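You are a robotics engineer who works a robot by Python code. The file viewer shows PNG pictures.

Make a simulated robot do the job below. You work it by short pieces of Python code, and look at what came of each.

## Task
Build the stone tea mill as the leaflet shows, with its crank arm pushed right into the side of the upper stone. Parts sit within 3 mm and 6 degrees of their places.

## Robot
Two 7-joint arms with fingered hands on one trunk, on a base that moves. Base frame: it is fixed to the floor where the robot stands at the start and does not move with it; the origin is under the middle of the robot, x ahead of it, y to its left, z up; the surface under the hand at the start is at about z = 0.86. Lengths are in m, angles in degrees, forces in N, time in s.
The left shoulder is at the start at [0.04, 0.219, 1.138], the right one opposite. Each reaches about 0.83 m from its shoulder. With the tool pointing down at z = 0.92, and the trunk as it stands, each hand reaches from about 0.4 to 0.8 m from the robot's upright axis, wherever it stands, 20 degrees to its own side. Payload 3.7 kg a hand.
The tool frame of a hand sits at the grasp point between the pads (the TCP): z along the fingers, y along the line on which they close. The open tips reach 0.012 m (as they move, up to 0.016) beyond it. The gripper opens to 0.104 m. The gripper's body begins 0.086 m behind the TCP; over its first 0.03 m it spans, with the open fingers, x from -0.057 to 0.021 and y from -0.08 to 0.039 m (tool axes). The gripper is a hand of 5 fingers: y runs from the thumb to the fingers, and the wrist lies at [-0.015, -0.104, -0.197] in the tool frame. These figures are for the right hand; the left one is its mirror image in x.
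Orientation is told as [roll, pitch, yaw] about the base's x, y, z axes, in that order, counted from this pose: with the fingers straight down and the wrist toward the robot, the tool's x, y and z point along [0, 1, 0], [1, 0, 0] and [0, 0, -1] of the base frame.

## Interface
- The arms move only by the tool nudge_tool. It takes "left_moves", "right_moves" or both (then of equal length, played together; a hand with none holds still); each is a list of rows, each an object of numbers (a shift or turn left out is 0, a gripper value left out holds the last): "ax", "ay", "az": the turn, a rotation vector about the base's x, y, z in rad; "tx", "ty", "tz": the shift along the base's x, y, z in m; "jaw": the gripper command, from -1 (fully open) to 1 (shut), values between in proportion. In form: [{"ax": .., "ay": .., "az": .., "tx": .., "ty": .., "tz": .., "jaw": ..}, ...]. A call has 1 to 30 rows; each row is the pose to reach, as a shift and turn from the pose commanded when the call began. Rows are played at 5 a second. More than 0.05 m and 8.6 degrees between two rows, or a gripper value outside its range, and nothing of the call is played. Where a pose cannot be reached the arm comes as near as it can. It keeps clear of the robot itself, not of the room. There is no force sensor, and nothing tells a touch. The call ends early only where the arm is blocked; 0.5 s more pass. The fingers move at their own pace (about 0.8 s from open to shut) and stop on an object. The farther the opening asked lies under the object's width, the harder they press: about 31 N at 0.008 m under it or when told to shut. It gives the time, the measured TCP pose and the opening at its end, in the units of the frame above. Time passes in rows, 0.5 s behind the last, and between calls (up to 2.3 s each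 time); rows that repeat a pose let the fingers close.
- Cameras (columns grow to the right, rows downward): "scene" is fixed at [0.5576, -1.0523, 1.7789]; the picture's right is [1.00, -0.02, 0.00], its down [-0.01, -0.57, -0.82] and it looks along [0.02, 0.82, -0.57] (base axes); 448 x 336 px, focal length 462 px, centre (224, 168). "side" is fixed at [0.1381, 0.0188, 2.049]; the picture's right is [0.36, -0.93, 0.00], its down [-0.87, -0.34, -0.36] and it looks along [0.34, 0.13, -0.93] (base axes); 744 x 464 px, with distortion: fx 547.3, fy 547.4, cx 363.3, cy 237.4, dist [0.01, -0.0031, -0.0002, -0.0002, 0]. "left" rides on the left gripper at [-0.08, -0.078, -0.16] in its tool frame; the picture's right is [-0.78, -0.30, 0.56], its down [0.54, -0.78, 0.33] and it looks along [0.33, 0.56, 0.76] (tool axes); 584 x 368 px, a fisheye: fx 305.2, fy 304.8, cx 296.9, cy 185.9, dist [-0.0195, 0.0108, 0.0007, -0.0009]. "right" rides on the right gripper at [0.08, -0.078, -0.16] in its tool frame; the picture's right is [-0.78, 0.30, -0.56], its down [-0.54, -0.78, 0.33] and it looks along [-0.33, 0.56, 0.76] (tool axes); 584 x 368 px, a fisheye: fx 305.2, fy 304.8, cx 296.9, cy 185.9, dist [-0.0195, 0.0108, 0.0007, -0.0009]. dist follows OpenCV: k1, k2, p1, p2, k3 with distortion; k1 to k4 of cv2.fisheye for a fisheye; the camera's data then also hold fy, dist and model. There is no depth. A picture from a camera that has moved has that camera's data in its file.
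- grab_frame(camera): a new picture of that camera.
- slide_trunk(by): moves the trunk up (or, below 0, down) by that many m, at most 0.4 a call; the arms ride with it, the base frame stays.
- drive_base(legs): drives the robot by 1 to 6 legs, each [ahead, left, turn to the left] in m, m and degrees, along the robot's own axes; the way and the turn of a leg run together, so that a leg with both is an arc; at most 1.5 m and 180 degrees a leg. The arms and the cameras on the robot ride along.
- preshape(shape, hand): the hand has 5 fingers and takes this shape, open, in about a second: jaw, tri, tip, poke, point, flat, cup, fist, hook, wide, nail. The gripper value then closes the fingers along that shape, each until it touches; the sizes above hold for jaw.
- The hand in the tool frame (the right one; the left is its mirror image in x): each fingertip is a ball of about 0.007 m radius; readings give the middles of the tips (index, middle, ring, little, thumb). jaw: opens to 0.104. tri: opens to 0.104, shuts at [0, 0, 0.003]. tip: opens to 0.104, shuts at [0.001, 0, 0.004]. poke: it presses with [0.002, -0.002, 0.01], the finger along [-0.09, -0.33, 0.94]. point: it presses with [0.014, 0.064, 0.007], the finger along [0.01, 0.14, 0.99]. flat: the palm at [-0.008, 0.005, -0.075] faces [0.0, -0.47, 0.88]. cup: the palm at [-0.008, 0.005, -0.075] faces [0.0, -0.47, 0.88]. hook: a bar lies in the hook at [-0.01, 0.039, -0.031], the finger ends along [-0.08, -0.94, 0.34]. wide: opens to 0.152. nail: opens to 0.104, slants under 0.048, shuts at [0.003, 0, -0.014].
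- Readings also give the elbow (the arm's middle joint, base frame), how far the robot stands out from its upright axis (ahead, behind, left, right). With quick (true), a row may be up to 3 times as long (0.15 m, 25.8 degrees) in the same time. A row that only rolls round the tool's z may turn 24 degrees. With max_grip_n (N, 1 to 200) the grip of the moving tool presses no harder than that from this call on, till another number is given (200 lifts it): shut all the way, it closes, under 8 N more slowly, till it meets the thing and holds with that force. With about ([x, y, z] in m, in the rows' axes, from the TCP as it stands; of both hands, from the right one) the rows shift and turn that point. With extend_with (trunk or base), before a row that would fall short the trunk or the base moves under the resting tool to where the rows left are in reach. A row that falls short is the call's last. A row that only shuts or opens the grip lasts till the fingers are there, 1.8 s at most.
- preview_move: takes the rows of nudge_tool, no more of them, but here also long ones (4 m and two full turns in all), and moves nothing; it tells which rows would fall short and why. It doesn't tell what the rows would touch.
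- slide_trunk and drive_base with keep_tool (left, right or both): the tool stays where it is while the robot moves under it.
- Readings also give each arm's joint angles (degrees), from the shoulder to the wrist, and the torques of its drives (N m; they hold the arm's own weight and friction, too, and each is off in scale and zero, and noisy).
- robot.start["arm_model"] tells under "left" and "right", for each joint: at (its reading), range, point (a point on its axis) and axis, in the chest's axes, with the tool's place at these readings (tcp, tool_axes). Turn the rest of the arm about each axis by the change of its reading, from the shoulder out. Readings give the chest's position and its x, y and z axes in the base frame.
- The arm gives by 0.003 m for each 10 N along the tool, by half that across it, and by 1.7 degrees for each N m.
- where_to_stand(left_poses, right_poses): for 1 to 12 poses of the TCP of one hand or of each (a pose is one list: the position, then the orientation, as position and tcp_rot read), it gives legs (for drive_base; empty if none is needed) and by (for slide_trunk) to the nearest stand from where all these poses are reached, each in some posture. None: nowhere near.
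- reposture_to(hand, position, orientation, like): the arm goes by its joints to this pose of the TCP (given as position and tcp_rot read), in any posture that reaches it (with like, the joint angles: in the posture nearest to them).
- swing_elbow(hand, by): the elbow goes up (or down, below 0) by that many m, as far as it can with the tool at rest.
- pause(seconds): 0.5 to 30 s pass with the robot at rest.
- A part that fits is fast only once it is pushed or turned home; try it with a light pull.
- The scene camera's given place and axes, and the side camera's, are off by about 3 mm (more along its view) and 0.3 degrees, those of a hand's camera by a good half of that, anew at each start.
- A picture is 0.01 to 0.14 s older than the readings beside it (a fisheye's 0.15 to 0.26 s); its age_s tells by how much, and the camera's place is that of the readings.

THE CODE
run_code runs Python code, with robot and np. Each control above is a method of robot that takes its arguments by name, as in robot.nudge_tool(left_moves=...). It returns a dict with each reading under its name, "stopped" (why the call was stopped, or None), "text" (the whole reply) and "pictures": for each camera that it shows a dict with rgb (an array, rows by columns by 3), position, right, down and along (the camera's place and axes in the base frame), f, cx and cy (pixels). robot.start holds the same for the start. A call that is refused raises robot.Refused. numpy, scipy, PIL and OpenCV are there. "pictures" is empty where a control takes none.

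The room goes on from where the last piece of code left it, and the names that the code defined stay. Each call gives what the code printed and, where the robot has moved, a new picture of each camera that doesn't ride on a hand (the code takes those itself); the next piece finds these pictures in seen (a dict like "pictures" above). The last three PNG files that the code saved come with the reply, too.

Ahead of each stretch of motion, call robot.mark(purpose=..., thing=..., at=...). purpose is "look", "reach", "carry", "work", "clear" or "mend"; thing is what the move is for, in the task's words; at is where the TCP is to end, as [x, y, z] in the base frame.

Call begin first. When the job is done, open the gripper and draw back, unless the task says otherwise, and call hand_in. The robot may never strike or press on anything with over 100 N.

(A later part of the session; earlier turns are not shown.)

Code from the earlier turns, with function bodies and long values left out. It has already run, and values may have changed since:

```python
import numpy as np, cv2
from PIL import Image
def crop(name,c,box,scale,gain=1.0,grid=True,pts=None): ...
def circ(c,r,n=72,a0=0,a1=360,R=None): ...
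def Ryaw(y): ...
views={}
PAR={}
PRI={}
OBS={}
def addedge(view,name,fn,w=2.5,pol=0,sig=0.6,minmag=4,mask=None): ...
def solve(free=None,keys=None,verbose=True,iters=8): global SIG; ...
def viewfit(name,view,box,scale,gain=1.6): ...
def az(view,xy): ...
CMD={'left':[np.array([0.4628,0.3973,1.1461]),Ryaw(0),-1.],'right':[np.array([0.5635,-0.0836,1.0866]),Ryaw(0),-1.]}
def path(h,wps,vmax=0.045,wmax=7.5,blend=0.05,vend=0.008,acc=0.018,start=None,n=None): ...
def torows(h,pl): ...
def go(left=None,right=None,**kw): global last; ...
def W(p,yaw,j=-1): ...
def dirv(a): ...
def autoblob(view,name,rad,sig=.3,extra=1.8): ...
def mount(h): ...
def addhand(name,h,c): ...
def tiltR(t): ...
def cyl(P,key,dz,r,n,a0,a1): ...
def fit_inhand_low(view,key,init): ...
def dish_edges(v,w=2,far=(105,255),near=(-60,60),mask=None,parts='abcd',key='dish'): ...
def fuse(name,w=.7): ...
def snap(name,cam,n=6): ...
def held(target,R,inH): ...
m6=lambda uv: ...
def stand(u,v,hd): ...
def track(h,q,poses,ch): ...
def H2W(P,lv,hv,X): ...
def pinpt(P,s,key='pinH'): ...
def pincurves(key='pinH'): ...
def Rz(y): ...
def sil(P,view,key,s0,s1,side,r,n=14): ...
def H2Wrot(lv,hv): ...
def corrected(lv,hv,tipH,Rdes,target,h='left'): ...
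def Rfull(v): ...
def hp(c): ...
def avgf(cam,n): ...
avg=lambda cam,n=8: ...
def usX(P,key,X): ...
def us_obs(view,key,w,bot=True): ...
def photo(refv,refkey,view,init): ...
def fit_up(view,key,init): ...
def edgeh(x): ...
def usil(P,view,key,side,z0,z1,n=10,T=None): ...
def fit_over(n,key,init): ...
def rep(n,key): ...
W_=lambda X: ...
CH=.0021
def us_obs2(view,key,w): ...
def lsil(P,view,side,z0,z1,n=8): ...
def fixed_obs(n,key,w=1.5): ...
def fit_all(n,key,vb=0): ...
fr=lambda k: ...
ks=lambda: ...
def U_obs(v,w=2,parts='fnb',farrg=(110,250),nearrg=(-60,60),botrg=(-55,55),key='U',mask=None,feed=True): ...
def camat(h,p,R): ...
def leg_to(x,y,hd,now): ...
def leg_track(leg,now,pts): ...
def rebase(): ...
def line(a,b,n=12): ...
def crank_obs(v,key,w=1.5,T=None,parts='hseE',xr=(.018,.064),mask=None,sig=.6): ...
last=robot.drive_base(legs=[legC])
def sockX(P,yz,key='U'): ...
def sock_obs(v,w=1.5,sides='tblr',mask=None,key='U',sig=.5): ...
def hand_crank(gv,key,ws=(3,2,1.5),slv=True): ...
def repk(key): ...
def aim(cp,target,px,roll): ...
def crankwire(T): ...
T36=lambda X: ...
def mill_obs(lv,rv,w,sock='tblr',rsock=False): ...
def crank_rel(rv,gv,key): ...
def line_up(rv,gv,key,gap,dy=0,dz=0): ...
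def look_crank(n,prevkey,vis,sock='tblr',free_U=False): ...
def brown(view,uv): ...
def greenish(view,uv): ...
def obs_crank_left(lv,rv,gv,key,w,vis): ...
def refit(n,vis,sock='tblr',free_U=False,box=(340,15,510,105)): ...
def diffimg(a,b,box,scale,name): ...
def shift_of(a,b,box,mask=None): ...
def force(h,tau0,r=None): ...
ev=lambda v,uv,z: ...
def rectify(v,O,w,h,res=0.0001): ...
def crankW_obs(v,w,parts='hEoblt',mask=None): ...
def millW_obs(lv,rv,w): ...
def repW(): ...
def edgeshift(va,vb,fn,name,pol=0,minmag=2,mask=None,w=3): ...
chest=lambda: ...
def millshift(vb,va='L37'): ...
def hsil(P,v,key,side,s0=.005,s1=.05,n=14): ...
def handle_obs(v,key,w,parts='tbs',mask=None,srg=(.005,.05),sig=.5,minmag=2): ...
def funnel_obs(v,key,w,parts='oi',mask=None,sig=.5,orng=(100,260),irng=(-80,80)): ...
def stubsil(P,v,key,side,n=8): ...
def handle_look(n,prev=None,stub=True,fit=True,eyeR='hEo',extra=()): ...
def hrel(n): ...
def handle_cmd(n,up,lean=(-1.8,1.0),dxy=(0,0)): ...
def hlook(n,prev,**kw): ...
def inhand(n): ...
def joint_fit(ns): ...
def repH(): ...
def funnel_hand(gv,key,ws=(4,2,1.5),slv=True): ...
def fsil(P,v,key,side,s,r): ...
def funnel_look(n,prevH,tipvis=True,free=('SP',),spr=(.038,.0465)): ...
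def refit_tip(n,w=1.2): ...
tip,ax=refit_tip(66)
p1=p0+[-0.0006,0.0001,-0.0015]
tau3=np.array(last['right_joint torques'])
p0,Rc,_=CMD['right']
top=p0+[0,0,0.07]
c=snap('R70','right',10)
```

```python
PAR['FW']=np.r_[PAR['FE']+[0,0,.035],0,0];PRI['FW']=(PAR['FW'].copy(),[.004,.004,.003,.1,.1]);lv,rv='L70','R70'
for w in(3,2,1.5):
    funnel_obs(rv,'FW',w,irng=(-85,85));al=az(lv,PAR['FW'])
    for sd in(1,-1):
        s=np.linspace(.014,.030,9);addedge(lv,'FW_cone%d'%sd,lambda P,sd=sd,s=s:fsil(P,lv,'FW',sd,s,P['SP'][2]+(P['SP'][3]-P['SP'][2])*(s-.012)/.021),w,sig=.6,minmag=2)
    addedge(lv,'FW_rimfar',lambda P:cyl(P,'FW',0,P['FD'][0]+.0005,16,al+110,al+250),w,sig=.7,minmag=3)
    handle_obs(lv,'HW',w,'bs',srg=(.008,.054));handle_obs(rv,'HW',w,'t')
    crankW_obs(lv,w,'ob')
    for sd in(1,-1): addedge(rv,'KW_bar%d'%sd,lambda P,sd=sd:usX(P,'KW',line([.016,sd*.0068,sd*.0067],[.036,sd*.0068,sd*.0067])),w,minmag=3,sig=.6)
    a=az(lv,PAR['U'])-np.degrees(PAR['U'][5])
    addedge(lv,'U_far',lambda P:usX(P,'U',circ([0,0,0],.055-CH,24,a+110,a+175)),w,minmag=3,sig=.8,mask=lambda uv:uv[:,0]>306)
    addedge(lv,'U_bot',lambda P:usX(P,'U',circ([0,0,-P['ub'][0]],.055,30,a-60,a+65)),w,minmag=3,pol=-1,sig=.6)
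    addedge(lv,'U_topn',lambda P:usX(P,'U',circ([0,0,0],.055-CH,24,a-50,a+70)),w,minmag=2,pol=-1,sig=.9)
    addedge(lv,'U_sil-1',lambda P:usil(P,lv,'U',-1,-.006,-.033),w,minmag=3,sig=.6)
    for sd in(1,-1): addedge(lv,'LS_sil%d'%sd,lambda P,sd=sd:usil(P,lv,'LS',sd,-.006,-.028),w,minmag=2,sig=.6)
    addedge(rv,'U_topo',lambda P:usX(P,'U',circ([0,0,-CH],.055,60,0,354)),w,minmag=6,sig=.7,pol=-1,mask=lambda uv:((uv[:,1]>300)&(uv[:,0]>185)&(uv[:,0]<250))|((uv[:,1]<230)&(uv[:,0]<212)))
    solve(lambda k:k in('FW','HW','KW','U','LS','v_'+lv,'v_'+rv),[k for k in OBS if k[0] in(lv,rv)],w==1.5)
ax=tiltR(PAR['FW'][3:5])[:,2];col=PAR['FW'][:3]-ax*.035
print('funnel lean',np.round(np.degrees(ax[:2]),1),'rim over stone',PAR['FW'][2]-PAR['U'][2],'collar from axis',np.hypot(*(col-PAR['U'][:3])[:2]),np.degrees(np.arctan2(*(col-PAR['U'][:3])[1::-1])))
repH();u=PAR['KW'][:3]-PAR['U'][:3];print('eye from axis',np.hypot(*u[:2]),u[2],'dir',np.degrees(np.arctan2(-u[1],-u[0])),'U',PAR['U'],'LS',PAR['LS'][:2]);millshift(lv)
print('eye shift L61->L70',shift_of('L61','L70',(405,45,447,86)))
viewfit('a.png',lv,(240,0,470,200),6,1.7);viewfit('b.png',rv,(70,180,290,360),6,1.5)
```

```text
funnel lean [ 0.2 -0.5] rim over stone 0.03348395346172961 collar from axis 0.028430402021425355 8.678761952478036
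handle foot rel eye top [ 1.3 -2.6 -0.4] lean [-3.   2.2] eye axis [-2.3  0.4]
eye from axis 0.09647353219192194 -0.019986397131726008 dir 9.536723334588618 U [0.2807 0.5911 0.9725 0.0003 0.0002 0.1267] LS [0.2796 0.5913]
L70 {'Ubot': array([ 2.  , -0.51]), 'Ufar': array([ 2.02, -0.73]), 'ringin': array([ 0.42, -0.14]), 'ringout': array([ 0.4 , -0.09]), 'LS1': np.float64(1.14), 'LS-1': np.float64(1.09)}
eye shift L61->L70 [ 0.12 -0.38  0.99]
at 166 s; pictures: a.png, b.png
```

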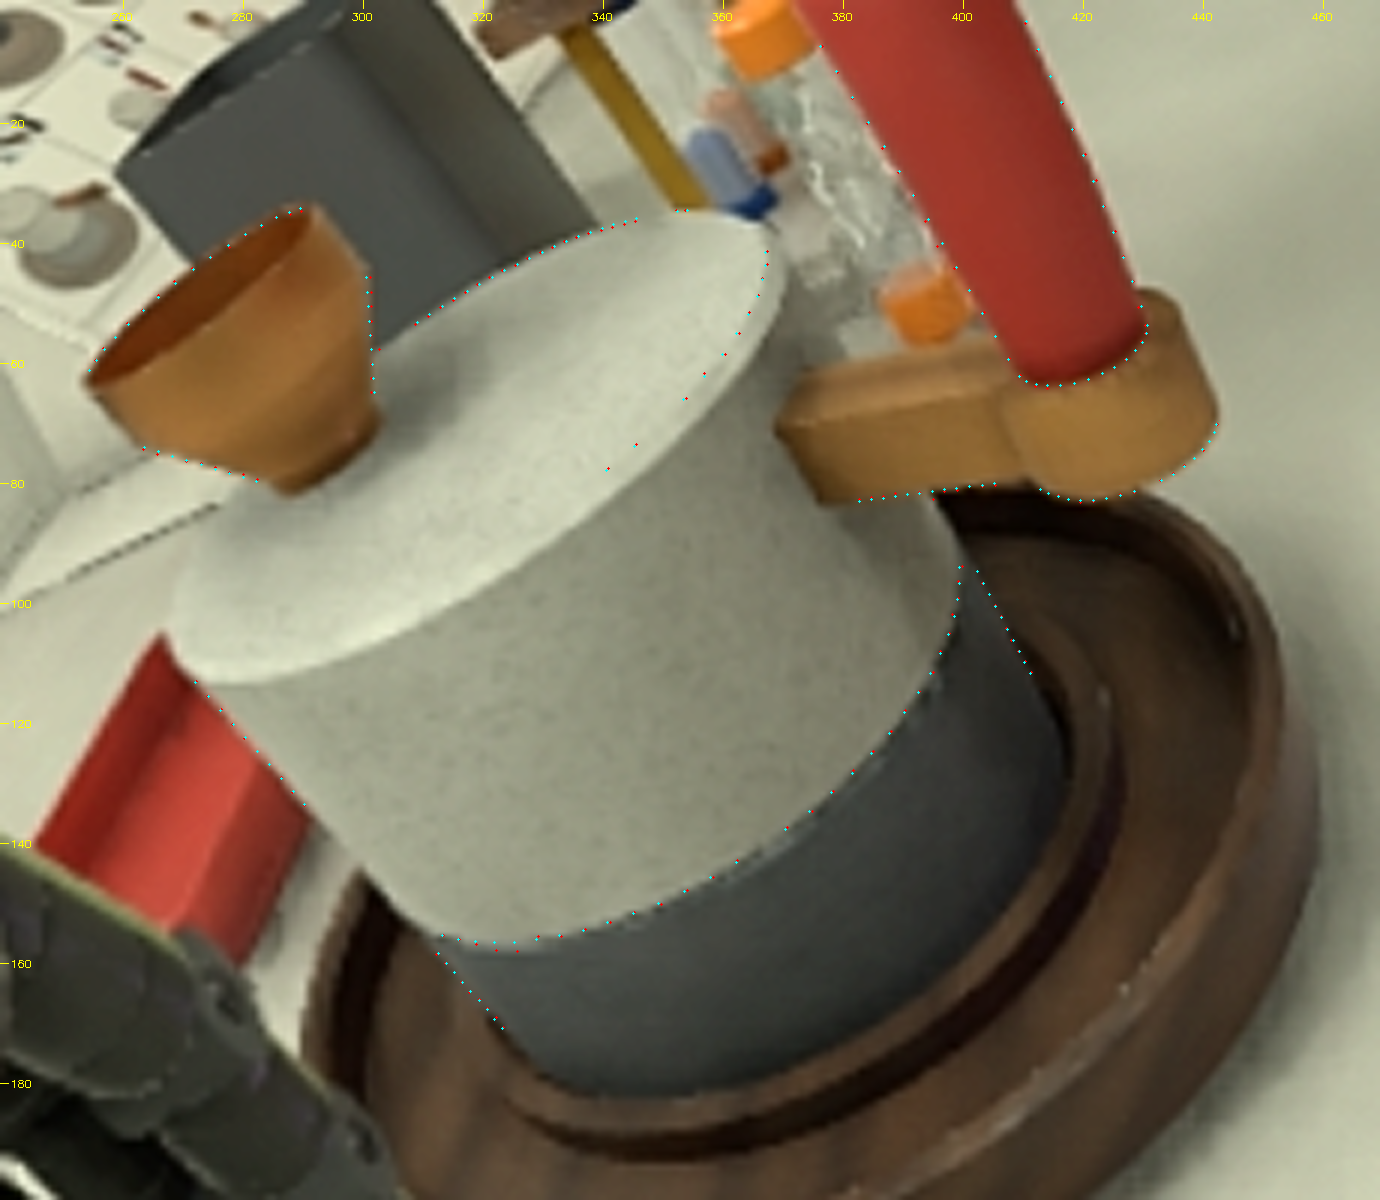

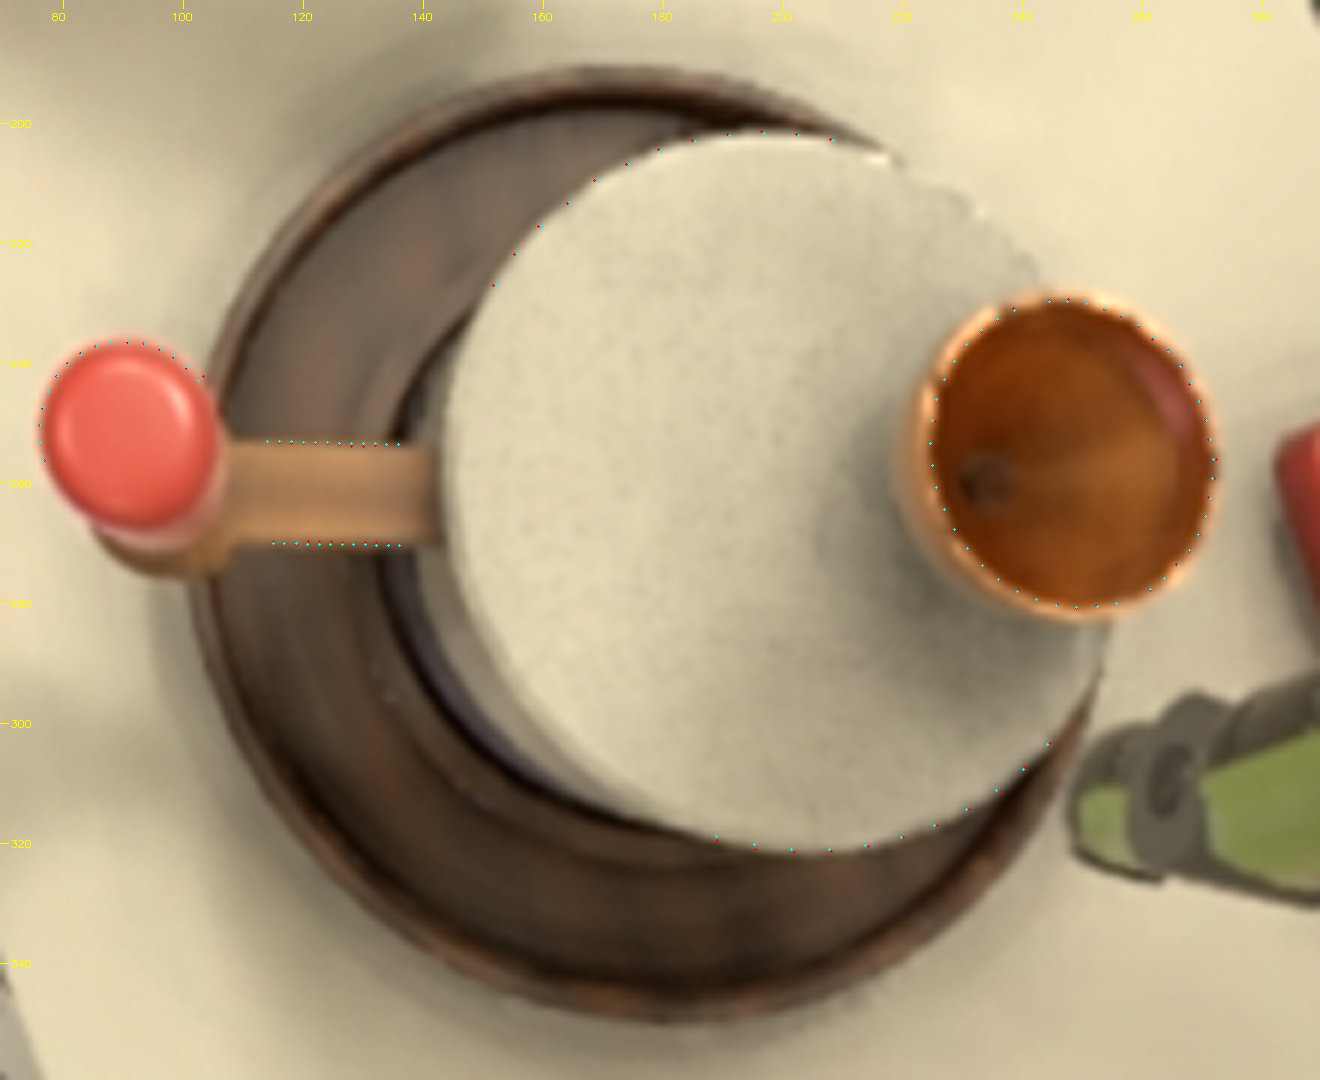

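```python
pR,RR,_=CMD['right'];pL,RL,jL=CMD['left']
endR=np.array([0.34,0.36,1.13]);endL=np.array([0.09,0.76,1.05])
plR=path('right',[(np.array([0.32,0.53,1.12]),Ryaw(64),-0.8),(endR,Ryaw(52),-1.0)],vmax=0.04)
plL=path('left',[(pL+[-0.05,0.04,0.04],RL,0.5),(endL,RL,-1.0)],vmax=0.04,n=len(plR))
pr=robot.preview_move(left_moves=torows('left',plL),right_moves=torows('right',plR));print(len(plR),len(plL),pr['text'][:600])
if pr['text'].startswith('every row'):
    robot.mark(purpose='clear',thing='stone tea mill',at=list(map(float,endR)))
    r=go(left=plL,right=plR)
    snap('L71','left',6);snap('R71','right',6);snap('SD71','side',8);snap('SC71','scene',8)
    a=crop(None,views['SD71']['c'],(85,225,215,345),5,1.4);b=crop(None,views['SC71']['c'],(100,70,200,150),7.5,1.6)
    Image.fromarray(np.hstack([a,b])).save('a.png')
    Image.fromarray(np.clip(np.hstack([views['L71']['c']['rgb'],views['R71']['c']['rgb']])*1.4,0,255).astype(np.uint8)).save('b.png')
    diffimg('SD0','SD71',(60,40,744,380),2,'c.png')
```

```text
9 9 every row is in reach
left fingertips at the last pose, as now bent (base frame): [[0.102, 0.743, 1.052], [0.113, 0.756, 1.051], [0.122, 0.769, 1.055], [0.13, 0.784, 1.066], [0.077, 0.769, 1.04]]
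right fingertips at the last pose, as now bent (base frame): [[0.364, 0.401, 1.127], [0.377, 0.391, 1.127], [0.356, 0.337, 1.187], [0.364, 0.329, 1.192], [0.31, 0.319, 1.127]]
t 168.6 stopped: None
left [0.0911 0.7599 1.0504] [-2.6, -19.4, -36.7] gap 0.1463 err mm [ 1.1 -0.1  0.4] deg [ 0.  -0.1  0.2]
   q [95.1, 57.7, -85.0, 63.1, 143.2, -86.0, -73.0] tau [13.95, 0.09, 5.21, 0.58, 1.23, 0.28, 0.13] elbow [-0.2346, 0.675, 1.1559]
right [0.3415 0.3578 1.1298] [-0.3, -0.2, 52.0] gap 0.0976 err mm [ 1.5 -2.2 -0.2] deg [-0.  -0.4 -0. ]
   q [101.8, 47.3, -61.4, 122.3, -98.1, 102.8, -116.1] tau [12.66, -1.16, 5.66, -2.04, -0.6, -0.32, 0.2] elbow [0.4361, 0.0498, 1.1957]
at 169 s; pictures: scene, side, a.png, b.png, c.png
```

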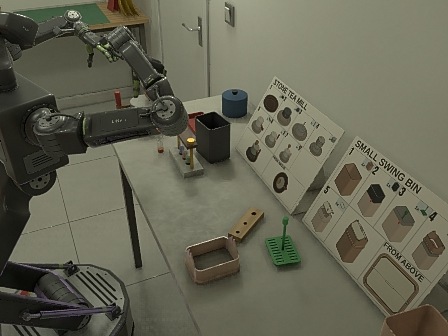

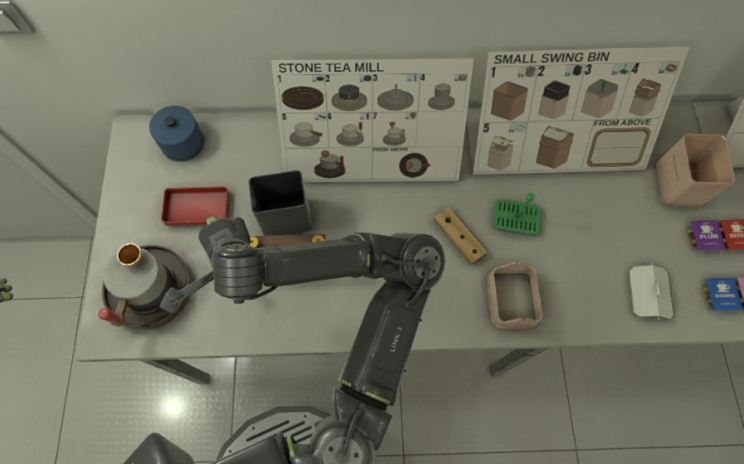

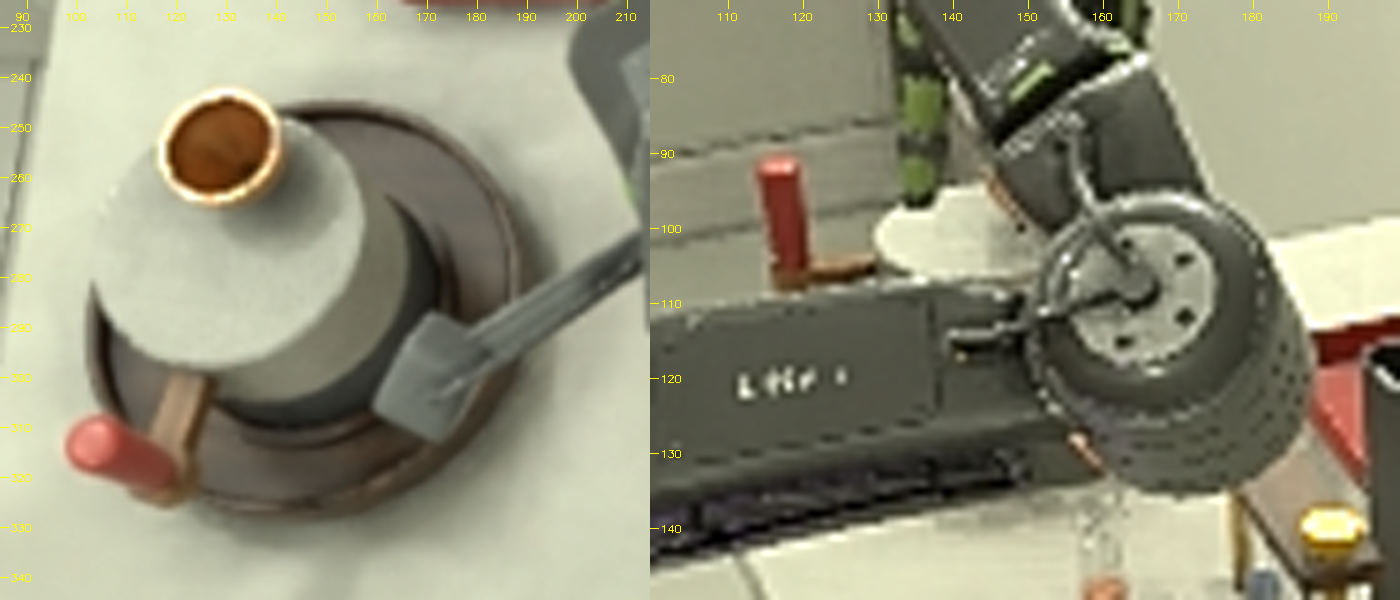

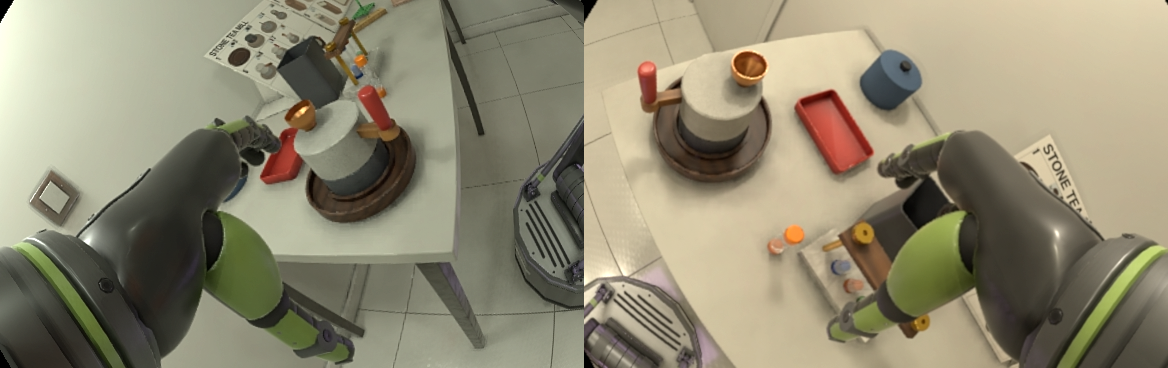

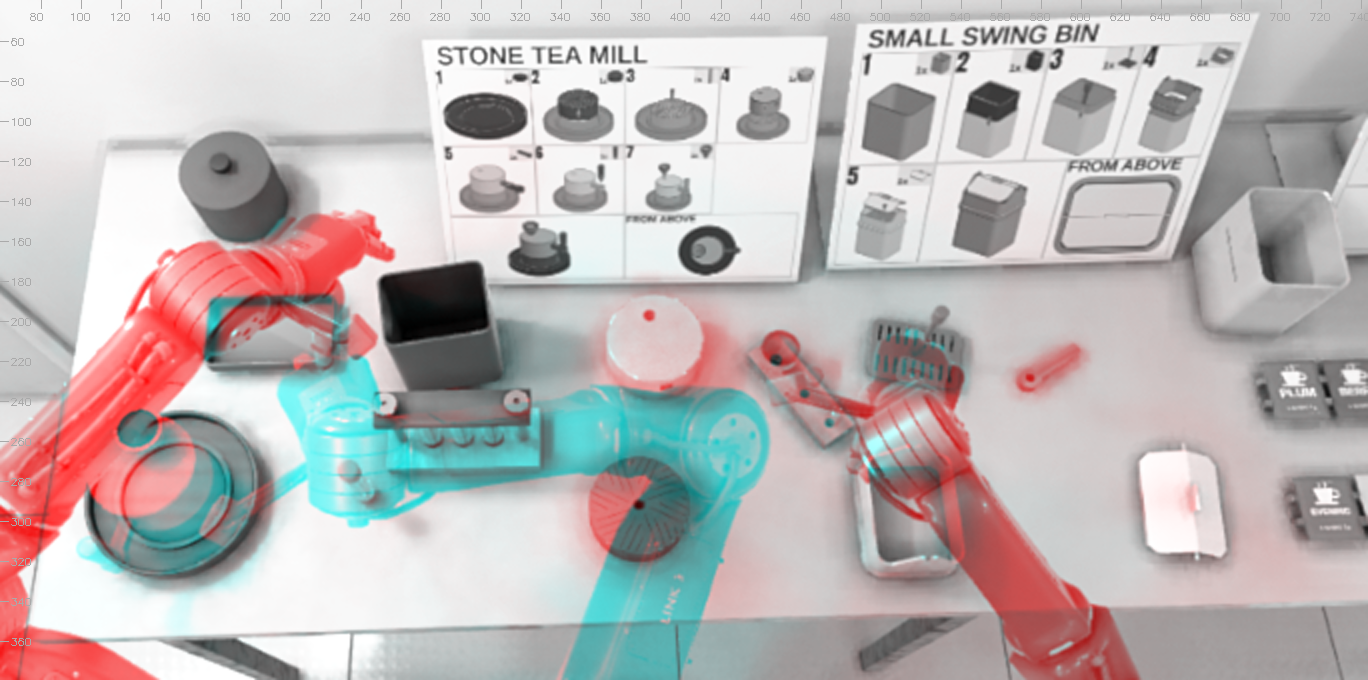

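Request:
hand_in()

```text
Handed in.
```

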